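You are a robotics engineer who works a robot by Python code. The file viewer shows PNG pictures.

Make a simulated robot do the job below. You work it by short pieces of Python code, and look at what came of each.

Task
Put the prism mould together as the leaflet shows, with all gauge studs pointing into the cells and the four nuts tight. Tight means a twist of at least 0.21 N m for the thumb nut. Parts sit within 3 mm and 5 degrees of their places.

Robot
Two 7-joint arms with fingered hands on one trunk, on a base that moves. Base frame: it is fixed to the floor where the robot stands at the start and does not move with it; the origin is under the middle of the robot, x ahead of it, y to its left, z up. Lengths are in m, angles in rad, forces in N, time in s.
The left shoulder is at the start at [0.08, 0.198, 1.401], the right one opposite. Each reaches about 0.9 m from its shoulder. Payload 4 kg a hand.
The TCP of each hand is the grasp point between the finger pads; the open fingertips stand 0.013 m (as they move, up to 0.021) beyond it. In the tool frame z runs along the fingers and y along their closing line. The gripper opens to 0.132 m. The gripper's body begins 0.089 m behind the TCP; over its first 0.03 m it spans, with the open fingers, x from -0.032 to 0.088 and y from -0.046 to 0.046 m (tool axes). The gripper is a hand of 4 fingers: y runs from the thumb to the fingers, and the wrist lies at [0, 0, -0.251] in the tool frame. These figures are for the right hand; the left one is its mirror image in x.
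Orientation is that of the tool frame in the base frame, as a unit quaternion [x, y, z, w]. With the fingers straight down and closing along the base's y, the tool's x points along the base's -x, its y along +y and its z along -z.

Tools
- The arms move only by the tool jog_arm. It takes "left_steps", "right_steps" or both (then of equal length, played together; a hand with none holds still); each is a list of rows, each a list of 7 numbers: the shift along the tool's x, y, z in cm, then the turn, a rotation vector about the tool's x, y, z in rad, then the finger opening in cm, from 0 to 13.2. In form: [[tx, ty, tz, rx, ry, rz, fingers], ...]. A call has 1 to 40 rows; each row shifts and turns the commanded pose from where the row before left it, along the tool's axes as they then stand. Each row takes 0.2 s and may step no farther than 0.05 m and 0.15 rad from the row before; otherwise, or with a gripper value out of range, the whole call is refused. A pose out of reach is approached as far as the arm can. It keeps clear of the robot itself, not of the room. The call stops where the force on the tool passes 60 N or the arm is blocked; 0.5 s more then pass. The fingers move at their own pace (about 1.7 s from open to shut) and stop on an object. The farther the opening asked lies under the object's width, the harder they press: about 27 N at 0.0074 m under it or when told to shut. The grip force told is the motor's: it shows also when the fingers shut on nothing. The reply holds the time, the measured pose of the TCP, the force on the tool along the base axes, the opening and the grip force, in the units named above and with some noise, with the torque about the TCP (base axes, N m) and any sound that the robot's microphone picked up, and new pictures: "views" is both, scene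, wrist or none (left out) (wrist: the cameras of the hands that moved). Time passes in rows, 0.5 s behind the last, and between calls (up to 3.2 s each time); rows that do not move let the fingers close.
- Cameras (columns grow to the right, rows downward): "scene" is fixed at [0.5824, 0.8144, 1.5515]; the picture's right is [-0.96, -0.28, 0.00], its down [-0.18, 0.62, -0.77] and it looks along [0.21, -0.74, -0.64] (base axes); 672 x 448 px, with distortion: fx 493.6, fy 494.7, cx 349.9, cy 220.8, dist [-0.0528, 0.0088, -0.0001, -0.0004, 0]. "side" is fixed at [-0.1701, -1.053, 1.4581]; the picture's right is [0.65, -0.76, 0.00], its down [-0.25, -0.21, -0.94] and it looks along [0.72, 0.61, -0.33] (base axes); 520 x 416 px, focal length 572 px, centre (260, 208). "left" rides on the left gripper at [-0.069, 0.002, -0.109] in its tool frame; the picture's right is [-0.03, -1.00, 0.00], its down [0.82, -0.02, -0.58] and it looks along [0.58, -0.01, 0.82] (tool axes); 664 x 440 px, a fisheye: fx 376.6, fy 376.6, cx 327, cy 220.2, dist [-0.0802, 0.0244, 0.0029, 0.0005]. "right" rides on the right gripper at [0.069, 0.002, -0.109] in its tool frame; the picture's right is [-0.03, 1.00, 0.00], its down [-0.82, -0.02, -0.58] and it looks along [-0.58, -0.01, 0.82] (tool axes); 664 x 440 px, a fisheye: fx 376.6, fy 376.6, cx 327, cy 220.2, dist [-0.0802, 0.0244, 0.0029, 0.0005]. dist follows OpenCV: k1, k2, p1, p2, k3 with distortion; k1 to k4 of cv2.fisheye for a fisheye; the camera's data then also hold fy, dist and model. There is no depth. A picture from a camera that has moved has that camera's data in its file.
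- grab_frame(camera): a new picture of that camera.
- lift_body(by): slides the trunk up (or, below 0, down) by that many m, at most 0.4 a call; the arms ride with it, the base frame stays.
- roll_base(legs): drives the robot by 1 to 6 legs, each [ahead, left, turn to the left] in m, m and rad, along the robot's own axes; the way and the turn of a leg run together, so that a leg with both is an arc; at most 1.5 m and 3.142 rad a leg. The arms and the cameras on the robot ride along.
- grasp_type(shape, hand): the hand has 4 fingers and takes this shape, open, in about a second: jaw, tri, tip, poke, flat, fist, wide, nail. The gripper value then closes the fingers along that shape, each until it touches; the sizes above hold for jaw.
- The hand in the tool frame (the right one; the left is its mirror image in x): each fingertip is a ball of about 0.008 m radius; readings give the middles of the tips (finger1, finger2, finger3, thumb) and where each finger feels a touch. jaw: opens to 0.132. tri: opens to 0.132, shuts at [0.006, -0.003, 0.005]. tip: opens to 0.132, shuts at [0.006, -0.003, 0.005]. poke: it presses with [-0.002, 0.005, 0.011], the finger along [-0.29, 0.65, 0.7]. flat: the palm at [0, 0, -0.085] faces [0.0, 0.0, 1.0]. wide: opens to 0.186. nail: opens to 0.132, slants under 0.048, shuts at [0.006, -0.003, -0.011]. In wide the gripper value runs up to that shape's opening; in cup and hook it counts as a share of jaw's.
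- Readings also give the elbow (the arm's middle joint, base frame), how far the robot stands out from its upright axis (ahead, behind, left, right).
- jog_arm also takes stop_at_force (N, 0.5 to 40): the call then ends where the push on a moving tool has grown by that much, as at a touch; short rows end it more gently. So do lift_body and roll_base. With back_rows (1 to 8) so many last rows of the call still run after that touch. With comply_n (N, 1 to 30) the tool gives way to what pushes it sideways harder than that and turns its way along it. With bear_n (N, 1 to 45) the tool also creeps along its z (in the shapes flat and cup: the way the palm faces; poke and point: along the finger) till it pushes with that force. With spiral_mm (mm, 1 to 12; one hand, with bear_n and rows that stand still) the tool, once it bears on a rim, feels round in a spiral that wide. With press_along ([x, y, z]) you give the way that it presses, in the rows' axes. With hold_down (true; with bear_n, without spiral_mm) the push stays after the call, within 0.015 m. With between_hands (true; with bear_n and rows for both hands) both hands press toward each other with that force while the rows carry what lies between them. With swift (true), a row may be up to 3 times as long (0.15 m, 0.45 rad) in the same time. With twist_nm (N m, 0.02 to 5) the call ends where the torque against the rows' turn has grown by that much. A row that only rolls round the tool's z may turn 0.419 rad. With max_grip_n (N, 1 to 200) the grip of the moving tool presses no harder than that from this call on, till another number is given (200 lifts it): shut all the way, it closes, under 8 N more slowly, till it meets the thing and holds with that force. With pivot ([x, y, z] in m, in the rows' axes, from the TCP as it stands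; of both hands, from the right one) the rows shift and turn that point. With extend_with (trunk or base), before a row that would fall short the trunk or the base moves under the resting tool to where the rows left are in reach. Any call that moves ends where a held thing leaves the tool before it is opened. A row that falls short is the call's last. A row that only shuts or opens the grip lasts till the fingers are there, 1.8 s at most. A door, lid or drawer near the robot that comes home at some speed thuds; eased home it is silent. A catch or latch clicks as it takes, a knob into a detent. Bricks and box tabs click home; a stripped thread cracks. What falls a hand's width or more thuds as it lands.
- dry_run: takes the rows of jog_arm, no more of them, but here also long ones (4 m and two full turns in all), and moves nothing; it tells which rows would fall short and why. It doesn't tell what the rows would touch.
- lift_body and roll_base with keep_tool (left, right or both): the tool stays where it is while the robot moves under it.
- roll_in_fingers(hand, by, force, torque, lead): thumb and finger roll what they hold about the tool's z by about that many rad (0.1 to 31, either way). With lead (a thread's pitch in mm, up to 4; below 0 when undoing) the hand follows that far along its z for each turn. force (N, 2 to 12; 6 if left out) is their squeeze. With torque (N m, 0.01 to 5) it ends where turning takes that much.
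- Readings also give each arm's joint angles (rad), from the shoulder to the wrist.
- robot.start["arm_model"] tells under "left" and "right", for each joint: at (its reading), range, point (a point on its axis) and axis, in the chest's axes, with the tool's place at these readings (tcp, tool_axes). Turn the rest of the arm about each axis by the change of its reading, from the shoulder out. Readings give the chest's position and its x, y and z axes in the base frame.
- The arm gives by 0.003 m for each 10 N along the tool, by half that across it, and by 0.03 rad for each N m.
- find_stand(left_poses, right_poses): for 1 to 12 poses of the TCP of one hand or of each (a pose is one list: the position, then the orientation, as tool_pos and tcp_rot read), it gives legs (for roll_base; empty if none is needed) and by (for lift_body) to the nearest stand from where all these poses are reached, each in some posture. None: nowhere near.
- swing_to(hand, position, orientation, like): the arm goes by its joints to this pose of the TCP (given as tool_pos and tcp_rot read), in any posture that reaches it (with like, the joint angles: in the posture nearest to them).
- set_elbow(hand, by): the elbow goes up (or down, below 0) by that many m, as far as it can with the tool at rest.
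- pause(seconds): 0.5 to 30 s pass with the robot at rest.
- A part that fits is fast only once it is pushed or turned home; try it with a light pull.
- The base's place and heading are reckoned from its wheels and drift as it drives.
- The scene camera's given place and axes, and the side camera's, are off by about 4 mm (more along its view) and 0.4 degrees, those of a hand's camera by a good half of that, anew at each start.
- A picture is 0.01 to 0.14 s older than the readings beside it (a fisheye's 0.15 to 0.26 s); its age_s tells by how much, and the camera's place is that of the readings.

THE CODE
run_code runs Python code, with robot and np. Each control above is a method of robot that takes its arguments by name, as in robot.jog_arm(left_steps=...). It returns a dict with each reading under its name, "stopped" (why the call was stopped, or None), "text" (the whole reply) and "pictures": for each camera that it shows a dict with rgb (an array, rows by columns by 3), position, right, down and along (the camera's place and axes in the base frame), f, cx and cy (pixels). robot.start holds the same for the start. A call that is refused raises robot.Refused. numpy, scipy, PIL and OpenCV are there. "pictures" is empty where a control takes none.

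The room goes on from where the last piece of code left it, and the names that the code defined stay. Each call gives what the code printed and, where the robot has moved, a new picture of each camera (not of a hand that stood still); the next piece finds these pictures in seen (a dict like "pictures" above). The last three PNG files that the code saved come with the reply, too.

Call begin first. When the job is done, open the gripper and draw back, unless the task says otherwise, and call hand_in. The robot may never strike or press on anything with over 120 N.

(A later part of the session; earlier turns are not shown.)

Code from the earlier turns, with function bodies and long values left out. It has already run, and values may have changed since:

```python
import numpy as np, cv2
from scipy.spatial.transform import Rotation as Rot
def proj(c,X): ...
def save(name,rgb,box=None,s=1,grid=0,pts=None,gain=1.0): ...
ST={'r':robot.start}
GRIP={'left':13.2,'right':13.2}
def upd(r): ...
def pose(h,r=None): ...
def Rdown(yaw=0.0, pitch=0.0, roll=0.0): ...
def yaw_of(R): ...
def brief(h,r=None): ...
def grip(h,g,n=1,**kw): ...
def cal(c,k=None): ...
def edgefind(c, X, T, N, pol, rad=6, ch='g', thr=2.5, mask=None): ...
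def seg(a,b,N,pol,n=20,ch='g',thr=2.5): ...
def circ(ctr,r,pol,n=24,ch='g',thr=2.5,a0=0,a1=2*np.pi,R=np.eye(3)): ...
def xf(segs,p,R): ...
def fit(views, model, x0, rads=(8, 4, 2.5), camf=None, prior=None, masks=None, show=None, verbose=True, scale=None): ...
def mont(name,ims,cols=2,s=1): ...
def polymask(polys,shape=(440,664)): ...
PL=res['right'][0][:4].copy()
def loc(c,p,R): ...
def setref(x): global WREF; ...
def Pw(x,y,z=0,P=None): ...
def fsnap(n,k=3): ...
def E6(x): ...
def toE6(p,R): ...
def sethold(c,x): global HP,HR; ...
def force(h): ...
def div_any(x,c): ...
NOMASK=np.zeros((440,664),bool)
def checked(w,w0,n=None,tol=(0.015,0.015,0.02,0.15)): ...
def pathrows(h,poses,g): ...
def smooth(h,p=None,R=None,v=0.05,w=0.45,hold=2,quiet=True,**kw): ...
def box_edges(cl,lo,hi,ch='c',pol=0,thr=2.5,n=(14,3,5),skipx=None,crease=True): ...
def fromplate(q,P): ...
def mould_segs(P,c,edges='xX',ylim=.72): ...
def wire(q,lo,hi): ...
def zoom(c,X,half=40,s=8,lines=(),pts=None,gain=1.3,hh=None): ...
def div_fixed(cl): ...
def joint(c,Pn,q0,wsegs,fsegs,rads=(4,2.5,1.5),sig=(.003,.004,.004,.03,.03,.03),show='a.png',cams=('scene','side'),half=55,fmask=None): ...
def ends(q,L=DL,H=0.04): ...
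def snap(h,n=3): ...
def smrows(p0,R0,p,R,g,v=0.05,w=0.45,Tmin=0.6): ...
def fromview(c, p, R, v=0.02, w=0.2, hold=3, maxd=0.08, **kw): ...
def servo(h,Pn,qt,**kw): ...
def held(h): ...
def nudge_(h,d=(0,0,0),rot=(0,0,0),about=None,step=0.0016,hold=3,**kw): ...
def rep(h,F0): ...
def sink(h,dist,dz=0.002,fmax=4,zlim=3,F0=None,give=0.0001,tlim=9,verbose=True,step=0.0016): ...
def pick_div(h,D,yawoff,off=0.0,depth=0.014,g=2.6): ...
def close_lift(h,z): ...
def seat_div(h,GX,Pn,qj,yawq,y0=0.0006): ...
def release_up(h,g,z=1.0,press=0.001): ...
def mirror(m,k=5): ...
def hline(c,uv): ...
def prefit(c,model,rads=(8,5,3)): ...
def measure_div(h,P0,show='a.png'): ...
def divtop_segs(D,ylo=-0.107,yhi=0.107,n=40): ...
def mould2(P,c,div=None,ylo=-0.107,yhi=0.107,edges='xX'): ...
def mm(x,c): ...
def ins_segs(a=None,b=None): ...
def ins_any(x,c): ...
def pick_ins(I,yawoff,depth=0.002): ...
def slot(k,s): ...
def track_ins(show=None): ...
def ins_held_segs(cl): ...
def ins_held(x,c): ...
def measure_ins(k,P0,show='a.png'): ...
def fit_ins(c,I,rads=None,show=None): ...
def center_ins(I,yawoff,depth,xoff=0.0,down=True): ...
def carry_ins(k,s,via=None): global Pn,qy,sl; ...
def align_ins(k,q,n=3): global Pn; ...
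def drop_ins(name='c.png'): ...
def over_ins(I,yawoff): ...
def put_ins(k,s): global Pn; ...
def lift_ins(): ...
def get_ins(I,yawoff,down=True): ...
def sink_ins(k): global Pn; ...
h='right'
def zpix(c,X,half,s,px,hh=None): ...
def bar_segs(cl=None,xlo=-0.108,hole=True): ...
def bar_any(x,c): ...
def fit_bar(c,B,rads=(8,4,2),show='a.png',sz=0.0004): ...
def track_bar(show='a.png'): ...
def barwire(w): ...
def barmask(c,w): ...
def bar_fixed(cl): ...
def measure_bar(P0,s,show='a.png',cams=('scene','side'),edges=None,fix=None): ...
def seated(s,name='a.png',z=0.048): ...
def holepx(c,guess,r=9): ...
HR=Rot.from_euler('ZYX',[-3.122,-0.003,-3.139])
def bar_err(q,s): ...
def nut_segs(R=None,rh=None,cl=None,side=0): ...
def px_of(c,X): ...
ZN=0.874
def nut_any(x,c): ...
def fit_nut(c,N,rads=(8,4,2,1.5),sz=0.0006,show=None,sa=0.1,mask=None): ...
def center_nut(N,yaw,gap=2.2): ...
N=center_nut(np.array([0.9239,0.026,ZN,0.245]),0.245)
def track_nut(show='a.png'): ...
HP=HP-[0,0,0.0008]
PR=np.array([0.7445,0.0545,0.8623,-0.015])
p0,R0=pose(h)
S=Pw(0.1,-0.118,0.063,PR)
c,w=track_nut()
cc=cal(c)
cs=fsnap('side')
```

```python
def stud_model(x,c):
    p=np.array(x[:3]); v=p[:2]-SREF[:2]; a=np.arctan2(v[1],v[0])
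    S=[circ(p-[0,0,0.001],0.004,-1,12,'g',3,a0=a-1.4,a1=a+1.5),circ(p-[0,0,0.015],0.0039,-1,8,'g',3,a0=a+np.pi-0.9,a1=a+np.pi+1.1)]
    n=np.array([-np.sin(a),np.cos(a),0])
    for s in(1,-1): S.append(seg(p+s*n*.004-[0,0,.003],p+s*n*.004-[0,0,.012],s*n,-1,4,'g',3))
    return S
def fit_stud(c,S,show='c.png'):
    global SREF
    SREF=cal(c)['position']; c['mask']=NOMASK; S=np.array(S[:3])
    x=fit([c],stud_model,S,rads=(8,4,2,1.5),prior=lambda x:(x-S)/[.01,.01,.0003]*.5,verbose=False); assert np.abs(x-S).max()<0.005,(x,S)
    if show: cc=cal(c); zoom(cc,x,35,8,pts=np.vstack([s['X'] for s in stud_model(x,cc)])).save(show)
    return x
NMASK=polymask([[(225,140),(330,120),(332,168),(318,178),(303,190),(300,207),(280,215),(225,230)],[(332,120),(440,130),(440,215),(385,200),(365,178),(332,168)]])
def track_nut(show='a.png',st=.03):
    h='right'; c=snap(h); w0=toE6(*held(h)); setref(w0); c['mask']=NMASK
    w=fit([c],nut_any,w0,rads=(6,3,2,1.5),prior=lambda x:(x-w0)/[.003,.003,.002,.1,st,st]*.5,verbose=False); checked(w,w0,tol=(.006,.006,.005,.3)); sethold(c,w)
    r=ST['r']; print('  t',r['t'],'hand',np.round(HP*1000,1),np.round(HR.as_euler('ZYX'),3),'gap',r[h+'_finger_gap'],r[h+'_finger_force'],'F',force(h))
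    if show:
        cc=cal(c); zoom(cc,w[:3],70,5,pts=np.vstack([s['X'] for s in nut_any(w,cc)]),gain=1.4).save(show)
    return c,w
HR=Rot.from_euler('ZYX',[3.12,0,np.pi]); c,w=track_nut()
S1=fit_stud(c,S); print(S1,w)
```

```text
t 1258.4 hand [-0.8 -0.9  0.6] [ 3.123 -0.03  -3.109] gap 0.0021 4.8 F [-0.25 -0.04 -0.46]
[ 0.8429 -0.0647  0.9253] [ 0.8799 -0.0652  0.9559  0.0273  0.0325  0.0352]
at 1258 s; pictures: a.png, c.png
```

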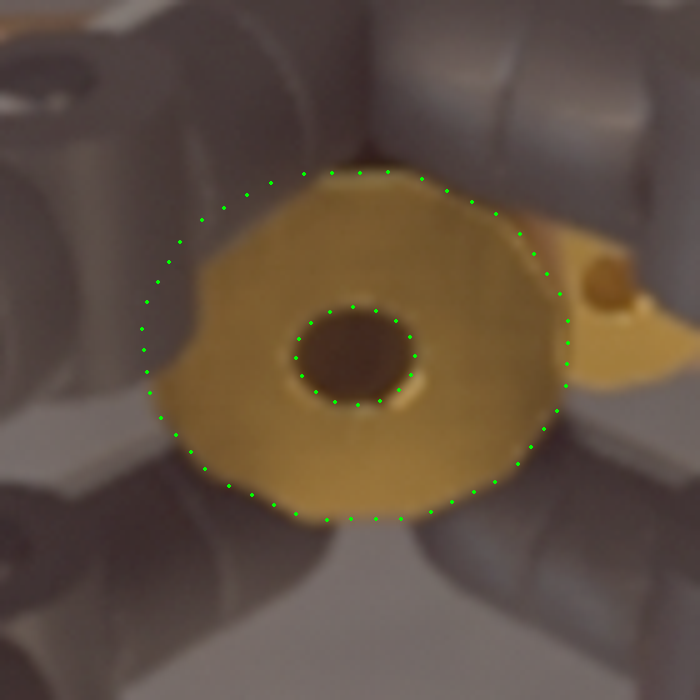

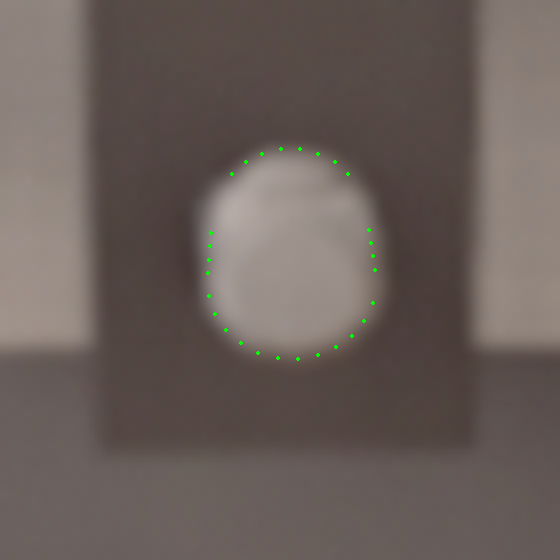

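```python
def over_stud(c,S,clear=0.003):
    R=Rdown(0.0); off=HP+np.array([0,0.0004,0.018]); p=S+[0,0,clear]-R.apply(off)
    fromview(c,[p[0],p[1],p[2]+0.004],R,v=0.03,hold=0); nudge_('right',[0,0,-0.004]); return p
p=over_stud(c,S1); print(p)
st,F0=sink(h,0.012,dz=.001,fmax=3,zlim=1.3,give=0); print(st); brief(h)
c,w=track_nut(); save('b.png',c['rgb'],s=1.6,gain=1.4)
cs=fsnap('side'); cz=fsnap('scene'); X=Pw(.1,-.118,.063,PL)
mont('c.png',[zoom(v,X,22,12,gain=1.5,pts=np.vstack([circ(X,.003,0,10)['X'],circ(X-[0,0,.015],.008,0,20)['X']])) for v in(cs,cz)],2)
```

```text
[ 0.8421 -0.0642  0.9468]
   [ 0.8423 -0.0645  0.9445] F [-0.1  0.4 -0.2] T [0.01, 0.0, 0.0] 
   [ 0.8427 -0.0638  0.9442] F [ 0.4 -0.1  0.5] T [-0.02, 0.0, -0.01] 
   [ 0.8432 -0.0641  0.9437] F [ 0.4 -0.2  1. ] T [-0.04, -0.04, 0.0] 
   [ 0.8436 -0.0634  0.9415] F [ 0.8 -0.2 -0.2] T [-0.01, -0.01, 0.0] 
   [ 0.8419 -0.0649  0.9411] F [ 0.5  0.3 -0.1] T [0.0, 0.01, 0.0] 
   [ 0.8416 -0.0646  0.9406] F [ 1.5 -0.6  0.4] T [0.0, -0.01, 0.0] 
   [ 0.8436 -0.0656  0.9384] F [ 0.9 -0.6  0.6] T [0.02, 0.0, -0.02] 
   [ 0.8426 -0.0641  0.9375] F [1.5 0.  0.6] T [0.01, -0.02, 0.01] 
   [ 0.8435 -0.0645  0.9362] F [ 0.9  0.3 -0.2] T [-0.03, 0.0, -0.01] 
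   [ 0.8431 -0.0637  0.9357] F [ 1.8  0.4 -0.3] T [0.01, -0.06, 0.03] stopped in row 3 (right hand):
stop
right t 1272.6 pos [ 0.8431 -0.0637  0.9357] yaw -0.0 z [-0.002  0.002 -1.   ] F [2.7, 0.4, -1.4] T [0.01, -0.06, 0.03] gap 0.0021 grip 5.3 stop stopped in row 3 (right hand): the force on the tool changed by as much as was asked; the commanded pose now lies on the row's line, as far along as the tool got
    right_touch: [[0.0153, 0.0018, 0.004], [-0.0147, 0.0076, 0.0048], [-0.0139, -0.007, 0.0048], -]
    right joints allow a turn about the tool's z of: [2.269, -4.014]
    stopped in row 3 (right hand): the force on the tool changed by as much as was asked; the commanded pose now lies on the row's line, as far along as the tool got
  t 1272.6 hand [ 0.3 -1.  -0.3] [ 3.111 -0.003 -3.116] gap 0.0021 5.3 F [ 1.8   0.3  -1.15]
at 1273 s; pictures: scene, right, side, a.png, b.png, c.png
```

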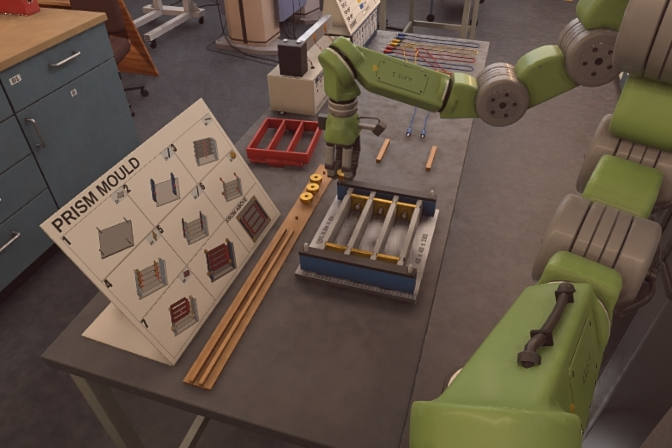

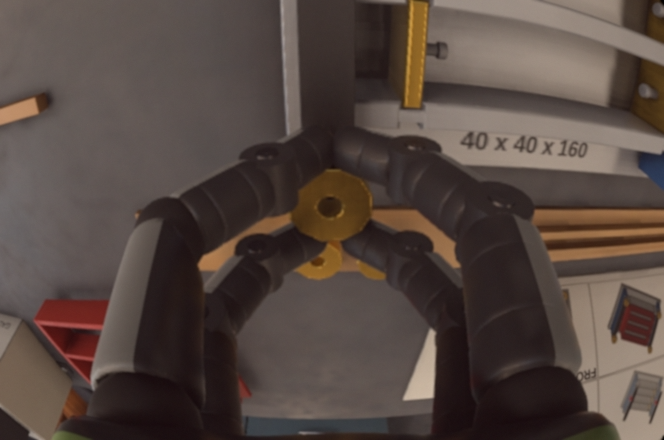

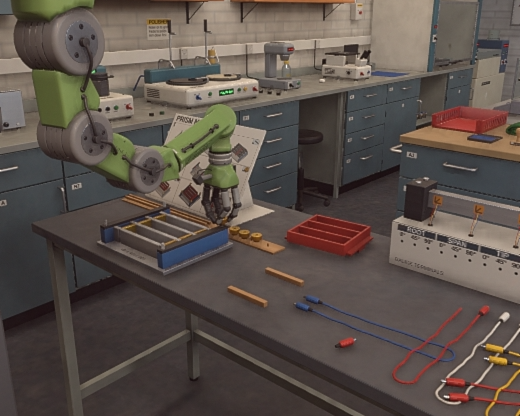

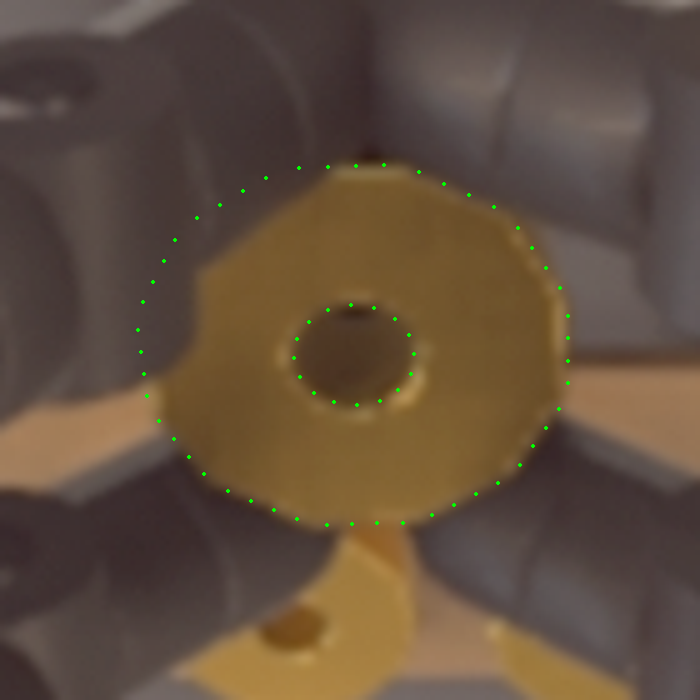

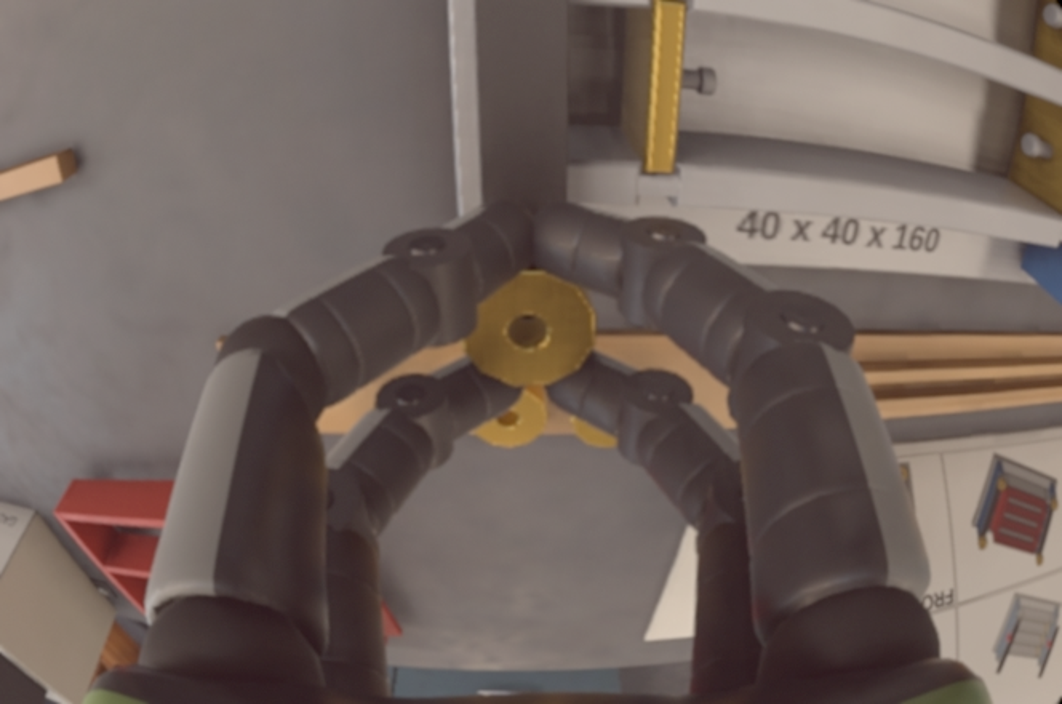

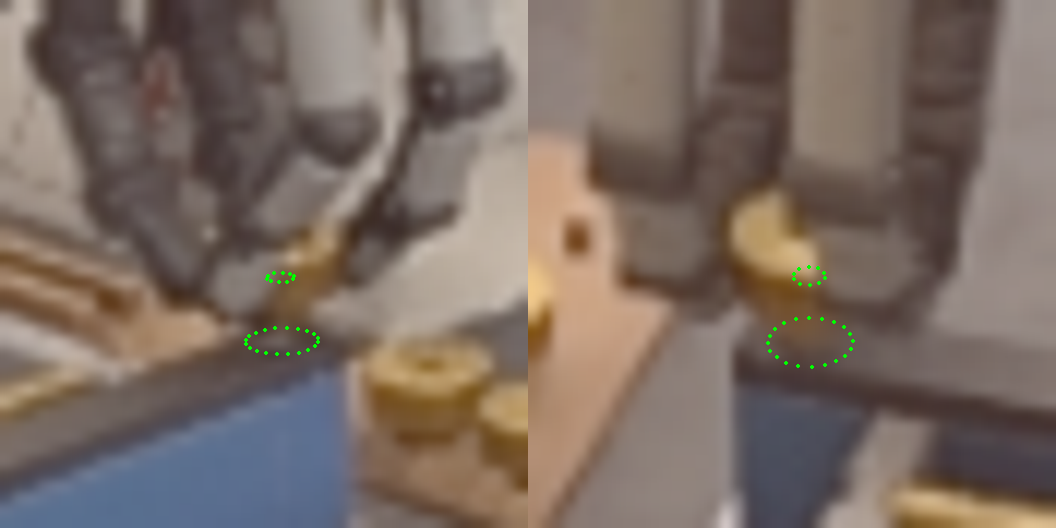

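```python
nudge_(h,[0.0004,0,0]); rep(h,F0)
st,_=sink(h,0.009,dz=.001,fmax=4,zlim=1.5,give=0.0002,F0=F0); print(st); brief(h)
c,w=track_nut()
```

```text
[ 0.8433 -0.0638  0.9357] F [ 0.3  0.6 -0.5] T [-0.01, -0.03, -0.05] 
   [ 0.8434 -0.0639  0.9354] F [-0.8  1.   1.2] T [0.0, -0.02, -0.02] 
   [ 0.8434 -0.0636  0.9353] F [-0.8 -0.7  2.4] T [0.05, -0.06, -0.05] 
force
right t 1275.4 pos [ 0.8434 -0.0636  0.9353] yaw -0.1 z [-0.002  0.002 -1.   ] F [-0.7, -1.1, 1.3] T [0.05, -0.06, -0.05] gap 0.0024 grip 5.1 stop None
    right_touch: [[0.016, 0.0019, 0.005], [-0.0135, 0.0071, 0.0049], [-0.0145, -0.0064, 0.0043], [0.0156, -0.0034, 0.0032]]
    right joints allow a turn about the tool's z of: [2.269, -4.014]
  t 1275.4 hand [ 0.6 -1.  -0.6] [ 3.109  0.006 -3.123] gap 0.0024 5.1 F [-0.87 -0.84  1.56]
at 1275 s; pictures: scene, side, a.png
```

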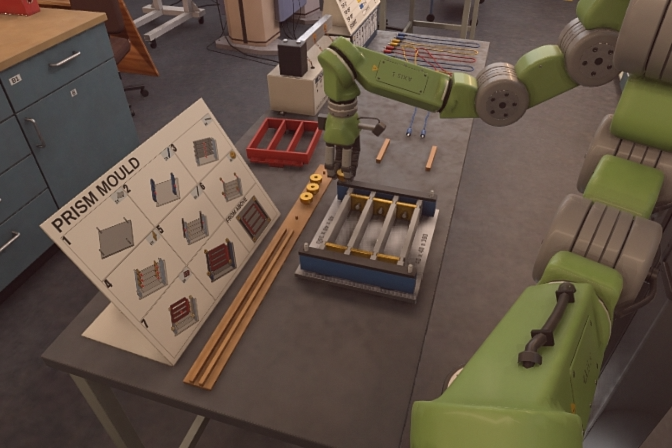

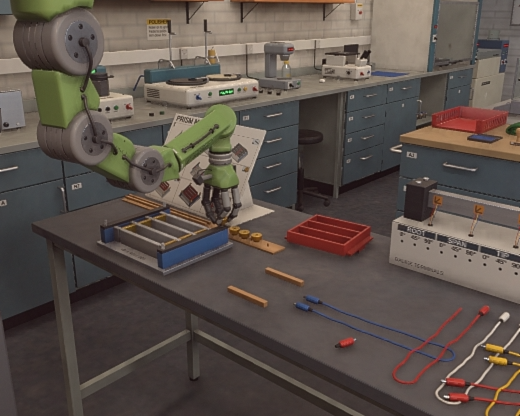

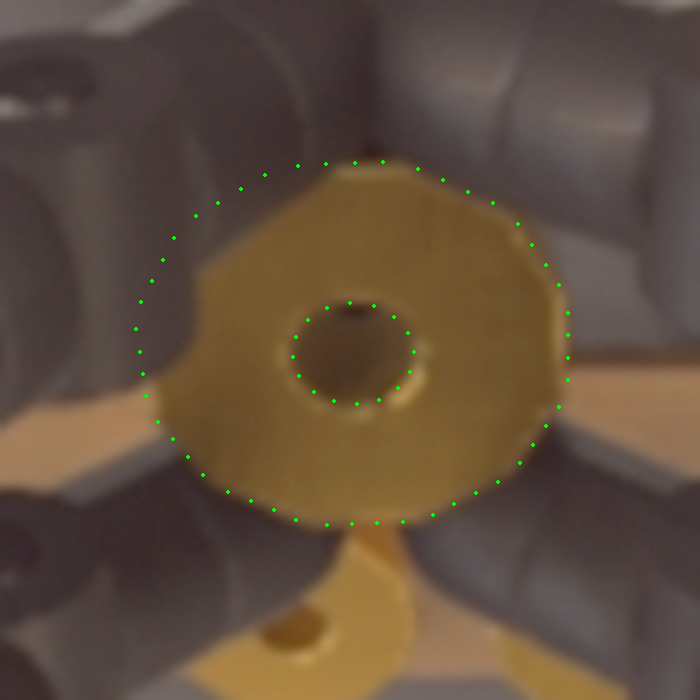

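```python
PV=[-0.001,-0.0004,0.0]
def turn(ang,pitch=0.00125,step=0.2,hold=3,pv=None,**kw):
    n=int(np.ceil(abs(ang)/step-1e-9)); a=ang/n
    rows=[[0,0,100*pitch*a/(2*np.pi),0,0,a,GRIP['right']]]*n+[[0]*6+[GRIP['right']]]*hold
    return upd(robot.jog_arm(right_steps=rows,pivot=list(PV if pv is None else pv),**kw))
def trep():
    r=ST['r']; p,R=pose('right'); F=force('right'); print('  ',p,'yaw %.2f'%yaw_of(R),'Ftool',np.round(R.inv().apply(F),1),'T',r['right_wrist_torque'],'gap',r['right_finger_gap'],r['right_finger_force'],(r['stopped'] or '')[:90],[l for l in r['text'].split('\n') if 'sound' in l or 'heard' in l or 'reach' in l])
for i in range(5):
    r=turn(0.4,twist_nm=0.15); trep()
    if r['stopped']: break
print(r['text'])
c,w=track_nut()
```

```text
[ 0.8431 -0.0653  0.9341] yaw -0.40 Ftool [-2.8 -1.2 -1.5] T [0.01, 0.01, 0.0] gap 0.0024 5.6  []
   [ 0.8433 -0.0654  0.9339] yaw -0.80 Ftool [-2.8 -0.7 -1. ] T [0.0, -0.01, 0.03] gap 0.0024 5.0  []
   [ 0.8447 -0.0653  0.9358] yaw -1.20 Ftool [-4.3 -0.9 -1.7] T [-0.03, -0.04, 0.04] gap 0.0024 4.9  []
   [ 0.8446 -0.0656  0.9358] yaw -1.60 Ftool [-4.9 -0.1 -1.1] T [-0.03, 0.02, 0.01] gap 0.0024 5.0  []
   [ 0.8447 -0.0647  0.9349] yaw -2.00 Ftool [-4.5 -0.7 -0.2] T [-0.01, 0.05, 0.02] gap 0.0024 4.6  []
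t: 1280.9
left_tool_pos: [0.5378, 0.6923, 1.0596]
left_tcp_rot: [0.857, 0.515, -0.002, 0.001]
left_ft_force: [-0.9, -0.1, -0.7]
left_mean force: [0.01, 0.25, 0.19]
left_wrist_torque: [-0.01, 0.05, -0.04]
left_finger_gap: 0.0398
left_finger_force: 0.1
left_shape: jaw
left_fingertips: [[-0.018, 0.0275, 0.0045], [0.0185, 0.0278, 0.0051], [0.0181, -0.0271, 0.005], [-0.0181, -0.0273, 0.0049]]
left_joint angles: [1.25, -0.061, 1.361, 0.675, 1.072, -2.609, -0.658]
left_elbow: [0.4399, 0.4123, 1.2228]
right_tool_pos: [0.8447, -0.0647, 0.9349]
right_tcp_rot: [0.842, 0.54, -0.003, -0.002]
right_ft_force: [-2.5, -3.6, 0.1]
right_mean force: [-2.46, -3.78, 0.26]
right_wrist_torque: [-0.01, 0.05, 0.02]
right_finger_gap: 0.0024
right_finger_force: 4.6
right_shape: jaw
right_fingertips: [[0.0175, 0.0058, 0.0039], [-0.0173, 0.0067, 0.0041], [-0.0181, -0.0077, 0.0049], [0.0179, -0.0073, 0.0045]]
right_touch: [[0.0145, 0.0016, 0.0039], [-0.0123, 0.0046, 0.0043], [-0.0146, -0.0051, 0.0041], -]
right_joint angles: [-0.157, 0.215, 0.403, 1.278, 2.201, 2.442, 2.78]
right_elbow: [0.5448, -0.1096, 1.1237]
right joints allow a turn about the tool's z of: [0.175, -6.109]
trunk travel left (down, up): [-0.813, 0.027]
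robot x, y, heading: [0.3059, 0.0649, -0.012]
stands out: [0.6, 0.275, 0.685, 0.275]
chest position: [0.3106, 0.064, 1.4035]
chest axes: [[1.0, -0.0093, -0.0013], [0.0093, 1.0, -0.0006], [0.0013, 0.0006, 1.0]]
  t 1280.9 hand [-0.8 -0.2  0.9] [ 2.961  0.012 -3.119] gap 0.0024 4.6 F [-2.46 -3.78  0.26]
at 1281 s; pictures: scene, right, side, a.png
```

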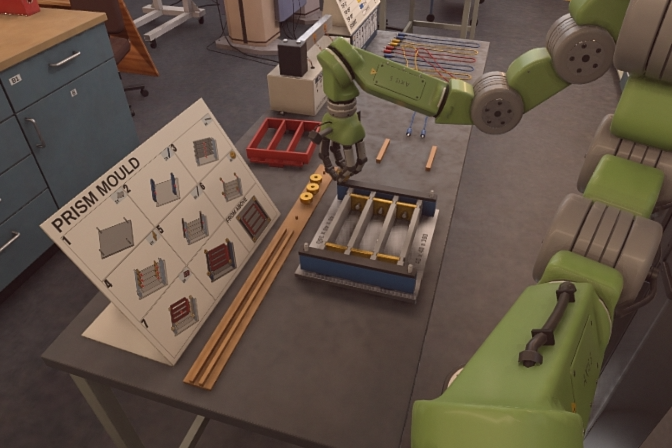

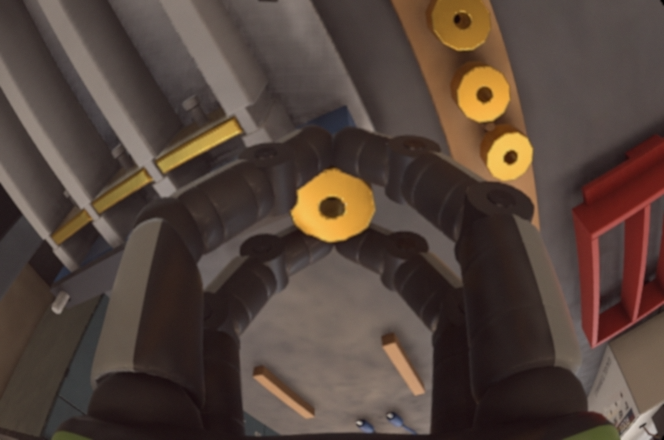

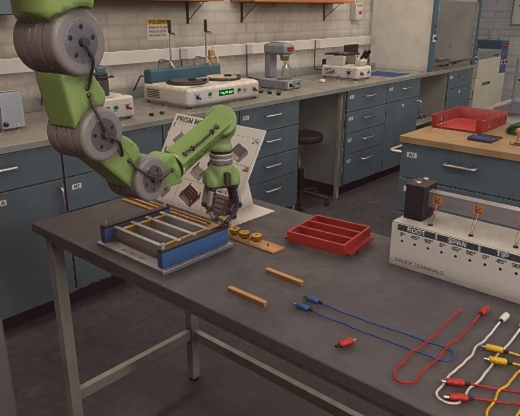

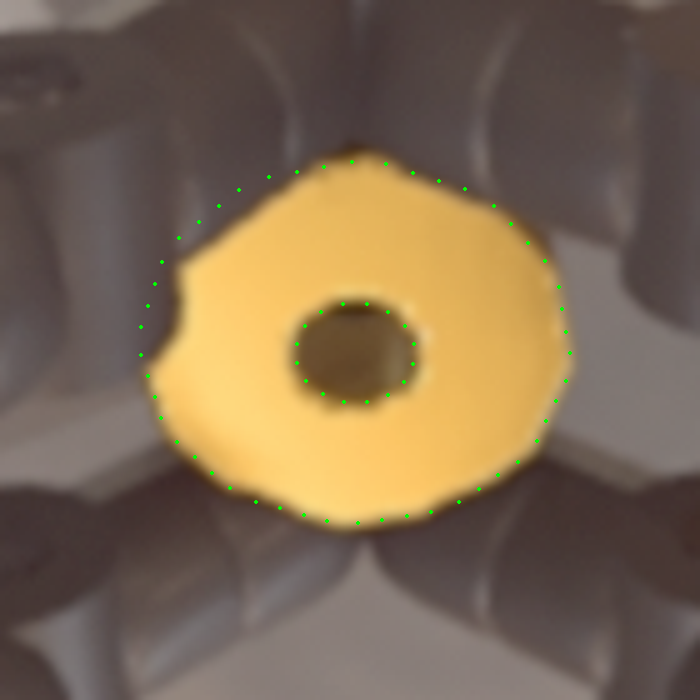

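```python
grip(h,3.9,n=3,quiet=True); trep()
c=snap(h); w0=toE6(*held(h)); N=fit_nut(c,w0[:4],sz=0.002,show='b.png'); print(N,c['tR'].inv().apply(N[:3]-c['tp']))
PV=[0.018,0.0,0.0]
p=N[:3]-c['tR'].apply(PV); fromview(c,p,c['tR'],v=0.02)
c=snap(h); N=fit_nut(c,N,sz=0.002,show='a.png'); print(N,c['tR'].inv().apply(N[:3]-c['tp']),N[3]-yaw_of(c['tR'])); trep()
try:
    print(robot.dry_run(right_steps=[[0,0,0,0,0,-0.4,3.9]]*14)['text'])
except Exception as e: print(e)
```

```text
[ 0.8452 -0.0642  0.9348] yaw -2.00 Ftool [-1.1  0.1 -0. ] T [-0.01, 0.01, 0.01] gap 0.0395 0.1  []
[ 0.8432 -0.0662  0.9331 -1.8146] [-0.0012 -0.0006  0.0006]
[ 0.8438 -0.0654  0.9341 -1.8188] [ 0.0174  0.0008 -0.0006] 0.18355216430287458
   [ 0.8363 -0.0813  0.9332] yaw -2.00 Ftool [-0.2  0.1 -0.2] T [-0.01, 0.01, 0.03] gap 0.0395 0.0  []
every row is in reach
right fingertips at the last pose, as now bent (base frame): [[0.865, -0.098, 0.928], [0.832, -0.114, 0.928], [0.808, -0.064, 0.928], [0.84, -0.048, 0.928]]
at 1284 s; pictures: scene, right, side, b.png, a.png
```

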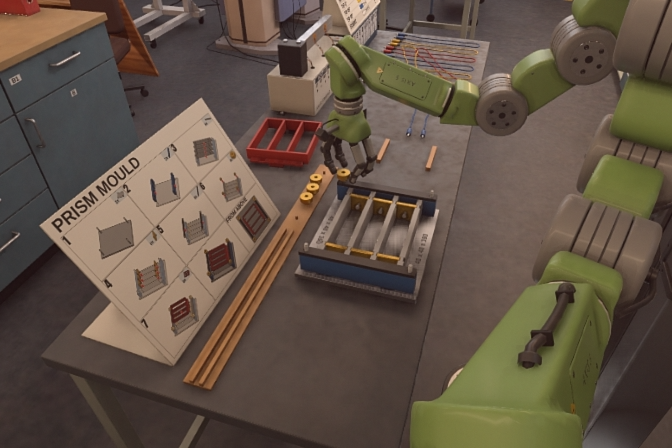

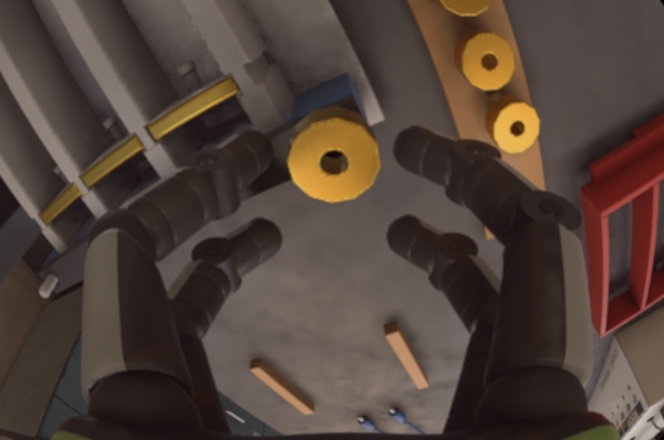

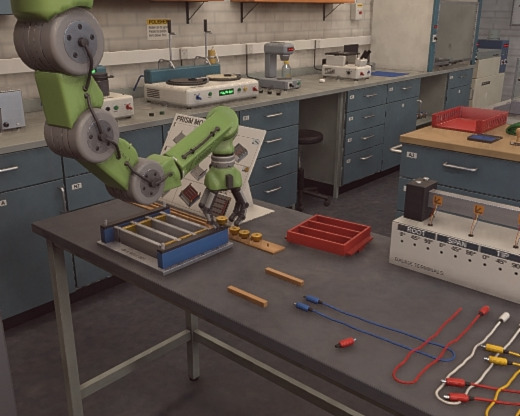

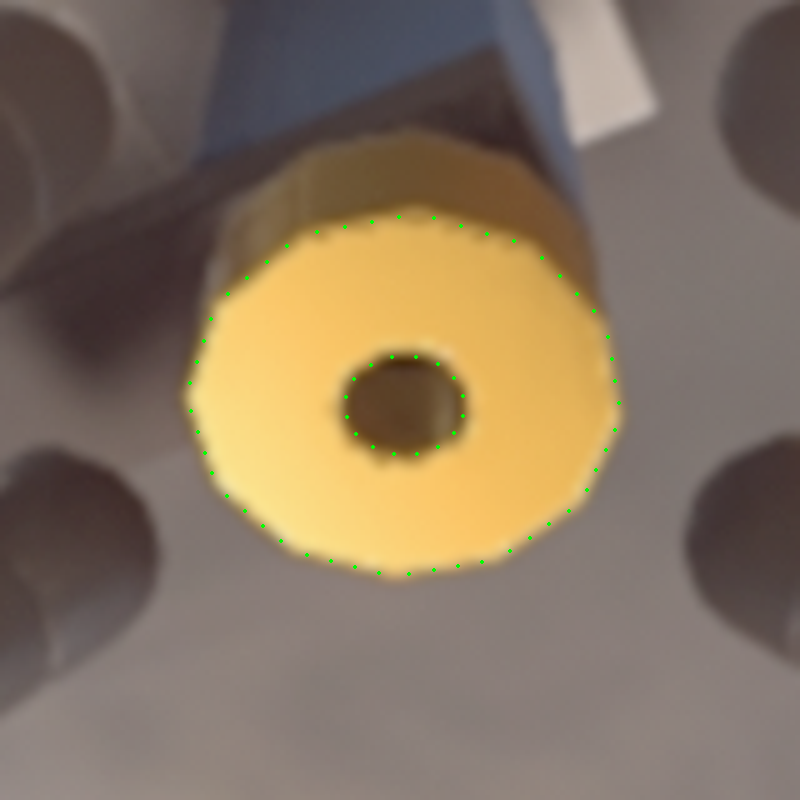

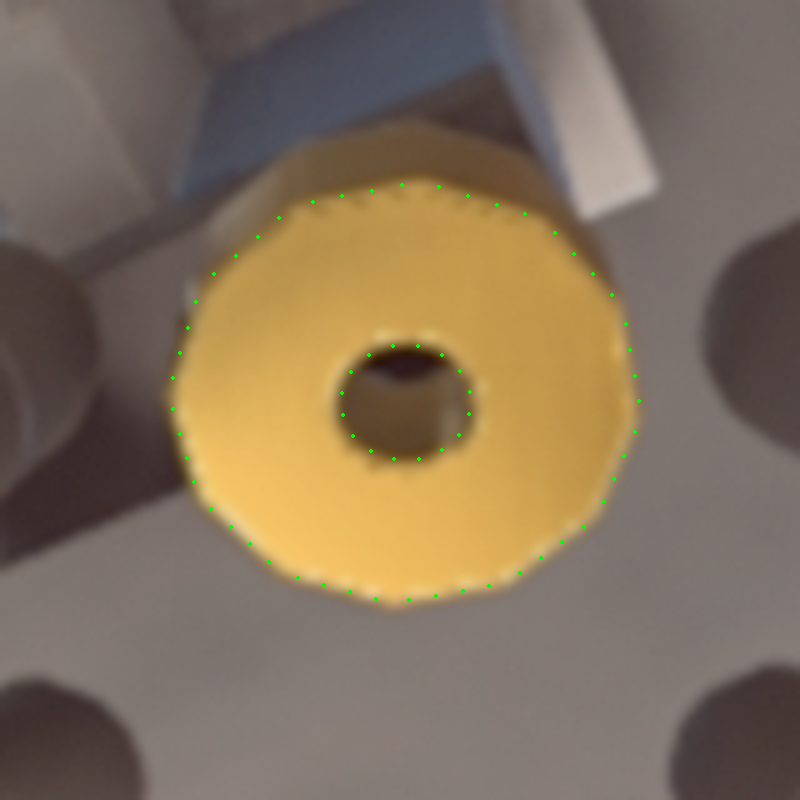

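```python
def nut_in_tool(N,show=None,sa=0.05):
    c=snap('right'); N=fit_nut(c,N,sz=0.002,show=show,sa=sa); e=c['tR'].inv().apply(N[:3]-c['tp']); return c,N,e
nudge_(h,c['tR'].apply([-0.0006,0.0008,0]))
E=[]
for i in range(5):
    c,N,e=nut_in_tool(N); E.append((yaw_of(c['tR']),*e)); print(np.round(E[-1][0],2),np.round(e*1000,1),N)
    if i<4:
        r=turn(-5.42/4,pitch=0,step=0.145,stop_at_force=None) if False else turn(-5.42/4,pitch=0,step=0.145); trep()
        assert not r['stopped']
print([l for l in r['text'].split('\n') if 'allow' in l], r['right_joint angles'])
```

```text
-2.0 [18.1  1.  -1. ] [ 0.8438 -0.0653  0.9345 -1.8258]
   [ 0.858  -0.0764  0.9334] yaw -0.65 Ftool [ 0.1  0.1 -0.1] T [-0.01, 0.01, -0.03] gap 0.0395 0.0  []
-0.65 [18.5 -0.2 -1.1] [ 0.844  -0.0645  0.9329 -1.8139]
   [ 0.8579 -0.0543  0.9337] yaw 0.71 Ftool [-0.2 -0.1 -0.2] T [0.0, -0.01, 0.0] gap 0.0395 0.0  []
0.71 [19.3  0.6 -0.9] [ 0.8424 -0.066   0.9349 -1.8123]
   [ 0.8364 -0.0494  0.9335] yaw 2.06 Ftool [-0.1 -0.3 -0.1] T [-0.01, -0.04, 0.0] gap 0.0395 0.0  []
2.07 [18.5  0.8 -0.8] [ 0.8433 -0.0642  0.9339 -1.8121]
   [ 0.8265 -0.0697  0.933 ] yaw -2.87 Ftool [-0.1 -0.3 -0.1] T [0.01, -0.03, 0.02] gap 0.0395 0.0  []
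-2.87 [17.7  0.8 -0.7] [ 0.8433 -0.0658  0.9332 -1.8134]
["right joints allow a turn about the tool's z of: [5.76, -0.698]"] [-0.15, -0.131, 1.1, 0.75, 2.41, 2.131, -2.438]
at 1296 s; pictures: scene, right, side
```

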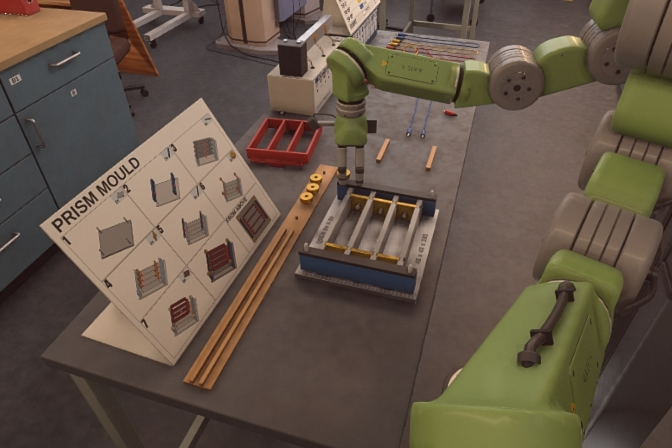

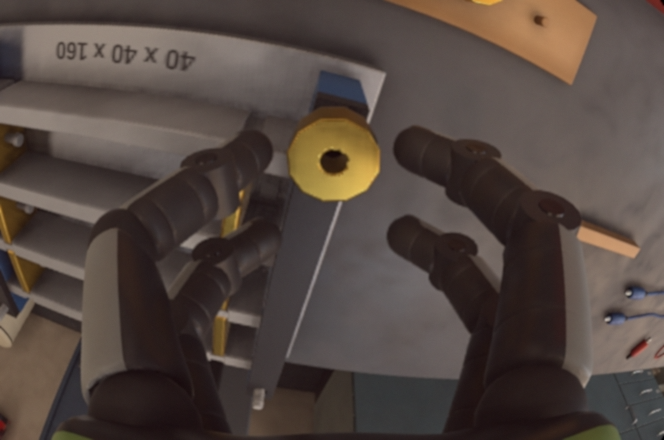

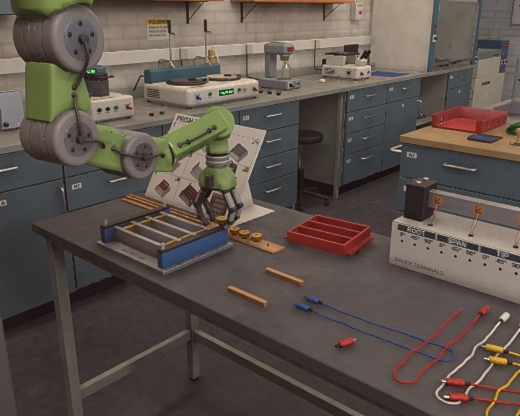

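```python
N0=N.copy()
grip(h,0.0,quiet=True,max_grip_n=12); grip(h,0.0,n=3); print(ST['r']['right_fingertips']); trep()
for i in range(5):
    r=turn(np.pi/3,step=0.14,twist_nm=0.15); trep(); print('     ',r['right_touch'])
    if r['stopped']: break
c=snap(h); save('b.png',c['rgb'],s=1.5,gain=1.3)
grip(h,3.9,n=3,quiet=True)
N=N0.copy(); N[3]=yaw_of(pose(h)[1]); c,N,e=nut_in_tool(N,show='a.png',sa=0.2); print(N,np.round(e*1000,1),N[3]-yaw_of(c['tR']))
```

```text
right t 1298.5 pos [ 0.8264 -0.0695  0.9327] yaw -164.4 z [-0.002  0.002 -1.   ] F [1.8, 0.8, -1.1] T [0.0, 0.02, 0.02] gap 0.0163 grip 5.5 stop None
    right_touch: [[0.0176, 0.0159, 0.0052], -, -, [0.0172, -0.0142, 0.005]]
    right joints allow a turn about the tool's z of: [5.585, -0.698]
[[0.018, 0.0212, 0.0047], [-0.0181, 0.0063, 0.0033], [-0.0177, -0.0058, 0.0032], [0.0185, -0.0188, 0.0047]]
   [ 0.8264 -0.0695  0.9327] yaw -2.87 Ftool [ 0.3 -0.8  0.1] T [0.0, 0.02, 0.02] gap 0.0163 5.5  []
   [ 0.8322 -0.0538  0.9329] yaw 2.37 Ftool [ 2.7 -1.2 -0.3] T [0.07, -0.01, 0.07] gap 0.0156 11.9  []
      [[0.0188, 0.0151, 0.0055], None, None, [0.0167, -0.0138, 0.0042]]
   [ 0.8485 -0.049   0.9325] yaw 1.32 Ftool [ 2.5 -1.1  0.2] T [-0.02, -0.01, 0.08] gap 0.0157 12.2  []
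      [[0.0197, 0.0147, 0.0049], None, None, [0.0173, -0.0135, 0.0048]]
   [ 0.8617 -0.0606  0.9328] yaw 0.28 Ftool [ 0.1 -1.7 -0.2] T [0.04, -0.01, 0.03] gap 0.0145 5.3  []
      [[0.0196, 0.0141, 0.0046], None, None, [0.0171, -0.0134, 0.0046]]
   [ 0.8573 -0.0781  0.9319] yaw -0.77 Ftool [-1.  -2.2  0.3] T [-0.07, 0.0, 0.12] gap 0.0159 11.7  []
      [[0.0192, 0.0142, 0.0042], None, None, [0.019, -0.0141, 0.0042]]
   [ 0.8391 -0.0831  0.9321] yaw -1.82 Ftool [-2.3 -1.8 -0.1] T [-0.09, -0.02, 0.04] gap 0.0153 11.6  []
      [[0.0187, 0.0139, 0.005], None, None, [0.017, -0.0138, 0.0055]]
[ 0.8427 -0.0651  0.9326 -1.9618] [17.9  0.1  0. ] -0.14266285148064362
at 1313 s; pictures: scene, right, side, b.png, a.png
```

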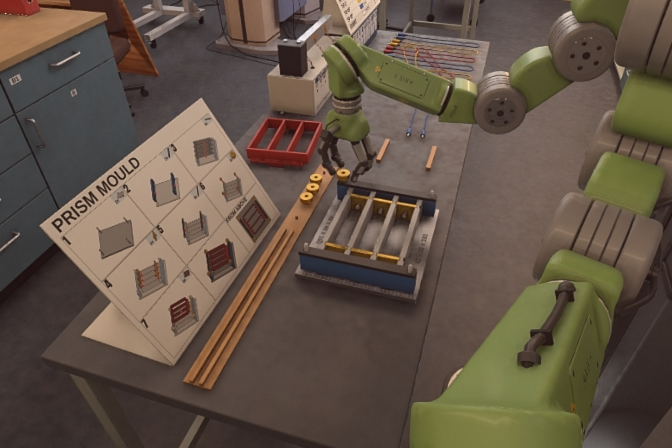

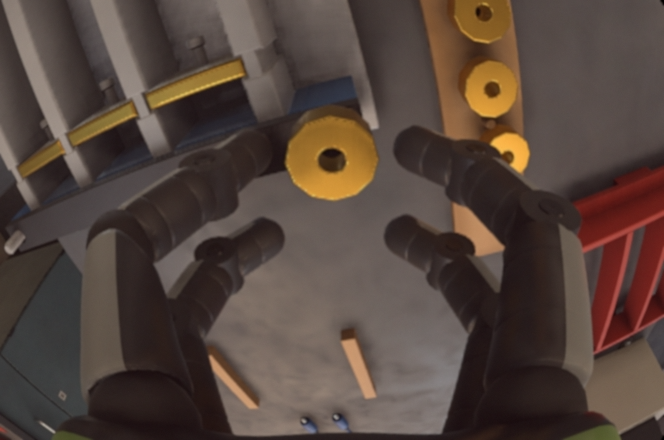

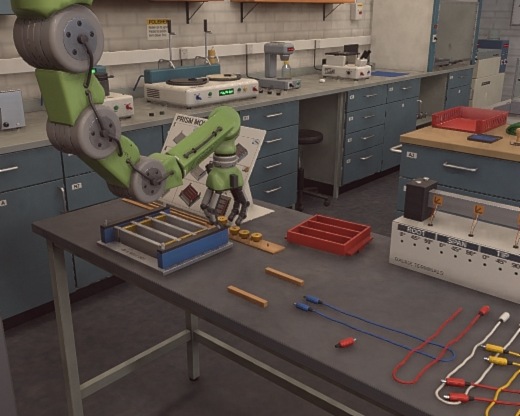

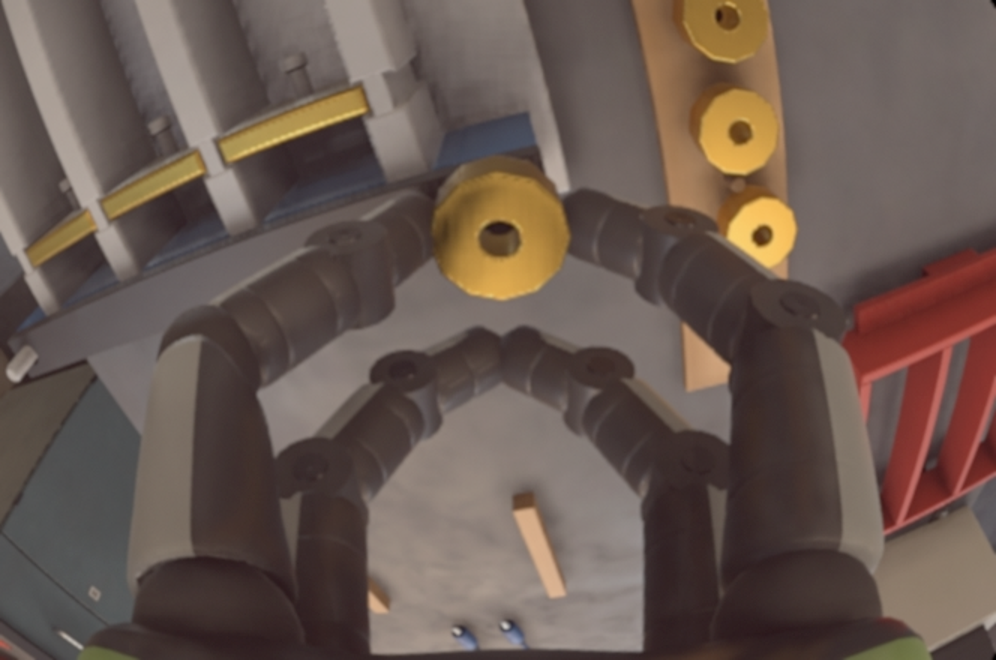

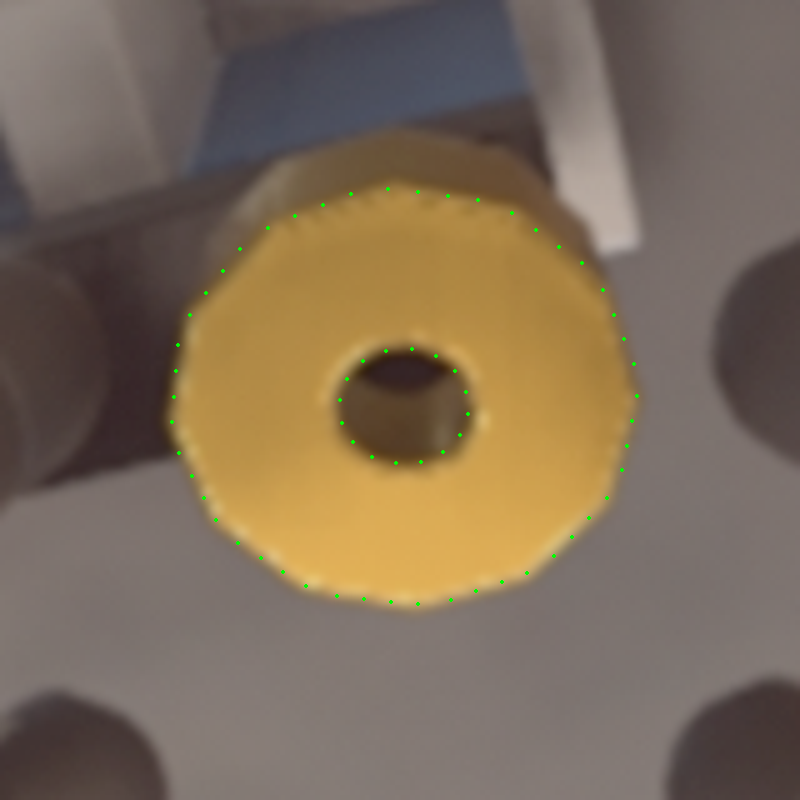

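```python
BIAS=np.array([0.0004,0.0005,0.0])
def allow():
    l=[l for l in ST['r']['text'].split('\n') if 'right joints allow' in l]
    return eval(l[0].split('of:')[1]) if l else None
def fit_nut_free(c,N,show=None,mask=None):
    best=None; N=np.array(N[:4])
    x=fit_nut(c,N,sz=0.002,sa=0.3,mask=mask)
    res=[]
    for da in(0,0.17,-0.17):
        x1=x.copy(); x1[3]+=da
        try: x2=fit_nut(c,x1,rads=(3,2,1.5),sz=0.002,sa=0.3,mask=mask)
        except RuntimeError: continue
        cc=cal(c); r=[]
        for s in nut_any(x2,cc)[:12]:
            e,n,ok=edgefind(cc,s['X'],s['T'],s['N'],s['pol'],2,s['ch'],s['thr'],mask); r+=list(np.minimum(np.abs(((proj(cc,s['X'])-e)*n).sum(1)[ok]),0.8))
        res.append((np.mean(r),x2))
    x=min(res,key=lambda t:t[0])[1]
    if show: cc=cal(c); zoom(cc,x[:3],70,4,pts=np.vstack([s['X'] for s in nut_any(x,cc)]),gain=1.3).save(show)
    return x
def see_nut(show=None,da=0.0):
    c=snap('right'); N=np.r_[c['tp']+c['tR'].apply(np.array(PV)+BIAS),yaw_of(c['tR'])+da]
    N=fit_nut_free(c,N,show); e=c['tR'].inv().apply(N[:3]-c['tp'])-np.array(PV)-BIAS
    a=(N[3]-yaw_of(c['tR'])+np.pi/12)%(np.pi/6)-np.pi/12
    return c,N,e,a
def tnut():
    r=ST['r']; p,R=pose('right'); F=np.array(r['right_ft_force']) if 'right_mean force' not in r else force('right')
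    return r['right_wrist_torque'][2]-np.cross(R.apply(PV),F)[2]
def stroke(pitch,back=None,tw=0.15,g=12):
    h='right'; c,N,e,a=see_nut(); lim=-allow()[1] if allow() else 5.9
    n=int((lim-0.35-a)//(np.pi/6)); n=min(n,11); back=n*np.pi/6+a
    print(' start e',np.round(e*1000,1),'a %.2f'%a,'top %.4f'%N[2],'back %.2f'%back)
    assert np.abs(e).max()<0.004
    if back>0.02:
        r=turn(-back,pitch=0,step=0.148); assert not r['stopped'] and 'reach' not in r['text'],r['text']
    c,N,e,a=see_nut(); print(' wound e',np.round(e*1000,1),'a %.2f'%a,'top %.4f'%N[2],allow()); assert np.abs(e).max()<0.004
    e2=np.where(np.abs(e)>[0.0005,0.0005,0.0006],e,0)
    if np.any(e2): nudge_(h,c['tR'].apply(e2),hold=2)
    fw=min(allow()[0]-0.45,5.76); fw=int(fw//(np.pi/6))*np.pi/6
    grip(h,0.0,quiet=True,max_grip_n=g); grip(h,0.0,n=3,quiet=True); y0=yaw_of(pose(h)[1])
    r=turn(fw,pitch=pitch,step=0.148,hold=1 if fw>5.5 else 3,twist_nm=tw); trep(); print('   fw %.2f'%fw,'turned %.2f'%((y0-yaw_of(pose(h)[1]))%(2*np.pi)),'Tnut %.2f'%tnut())
    if r['stopped']: return True
    grip(h,3.9,n=2,quiet=True); return False
for i in range(2):
    done=stroke(0.0018)
    if done: break
if not done: c,N,e,a=see_nut('a.png'); print(np.round(e*1000,1),a,N)
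cs=fsnap('side'); cz=fsnap('scene'); X=Pw(.1,-.118,.063,PL)
mont('c.png',[zoom(v,X,22,12,gain=1.5) for v in(cs,cz)],2)
```

```text
start e [-0.7 -0.4  0.3] a -0.23 top 0.9323 back 5.01
 wound e [-0.2 -0.4  0.1] a 0.00 top 0.9344 [5.411, -0.873]
   [ 0.8451 -0.0837  0.9329] yaw -1.52 Ftool [-0.2 -0.8  0.3] T [-0.03, 0.03, 0.08] gap 0.0151 11.7  []
   fw 4.71 turned 4.71 Tnut 0.07
 start e [ 0.1 -0.8  1.1] a 0.16 top 0.9319 back 4.88
 wound e [0.3 0.5 0.9] a -0.01 top 0.9325 [5.585, -0.698]
   [ 0.8482 -0.0828  0.931 ] yaw -1.35 Ftool [-1.4 -1.7 -0.1] T [-0.04, -0.04, 0.01] gap 0.0143 12.3  []
   fw 4.71 turned 4.71 Tnut -0.02
[-0.9 -0.7  1.4] -0.23535833833365571 [ 0.8439 -0.0664  0.931  -1.5908]
at 1351 s; pictures: scene, right, side, a.png, c.png
```

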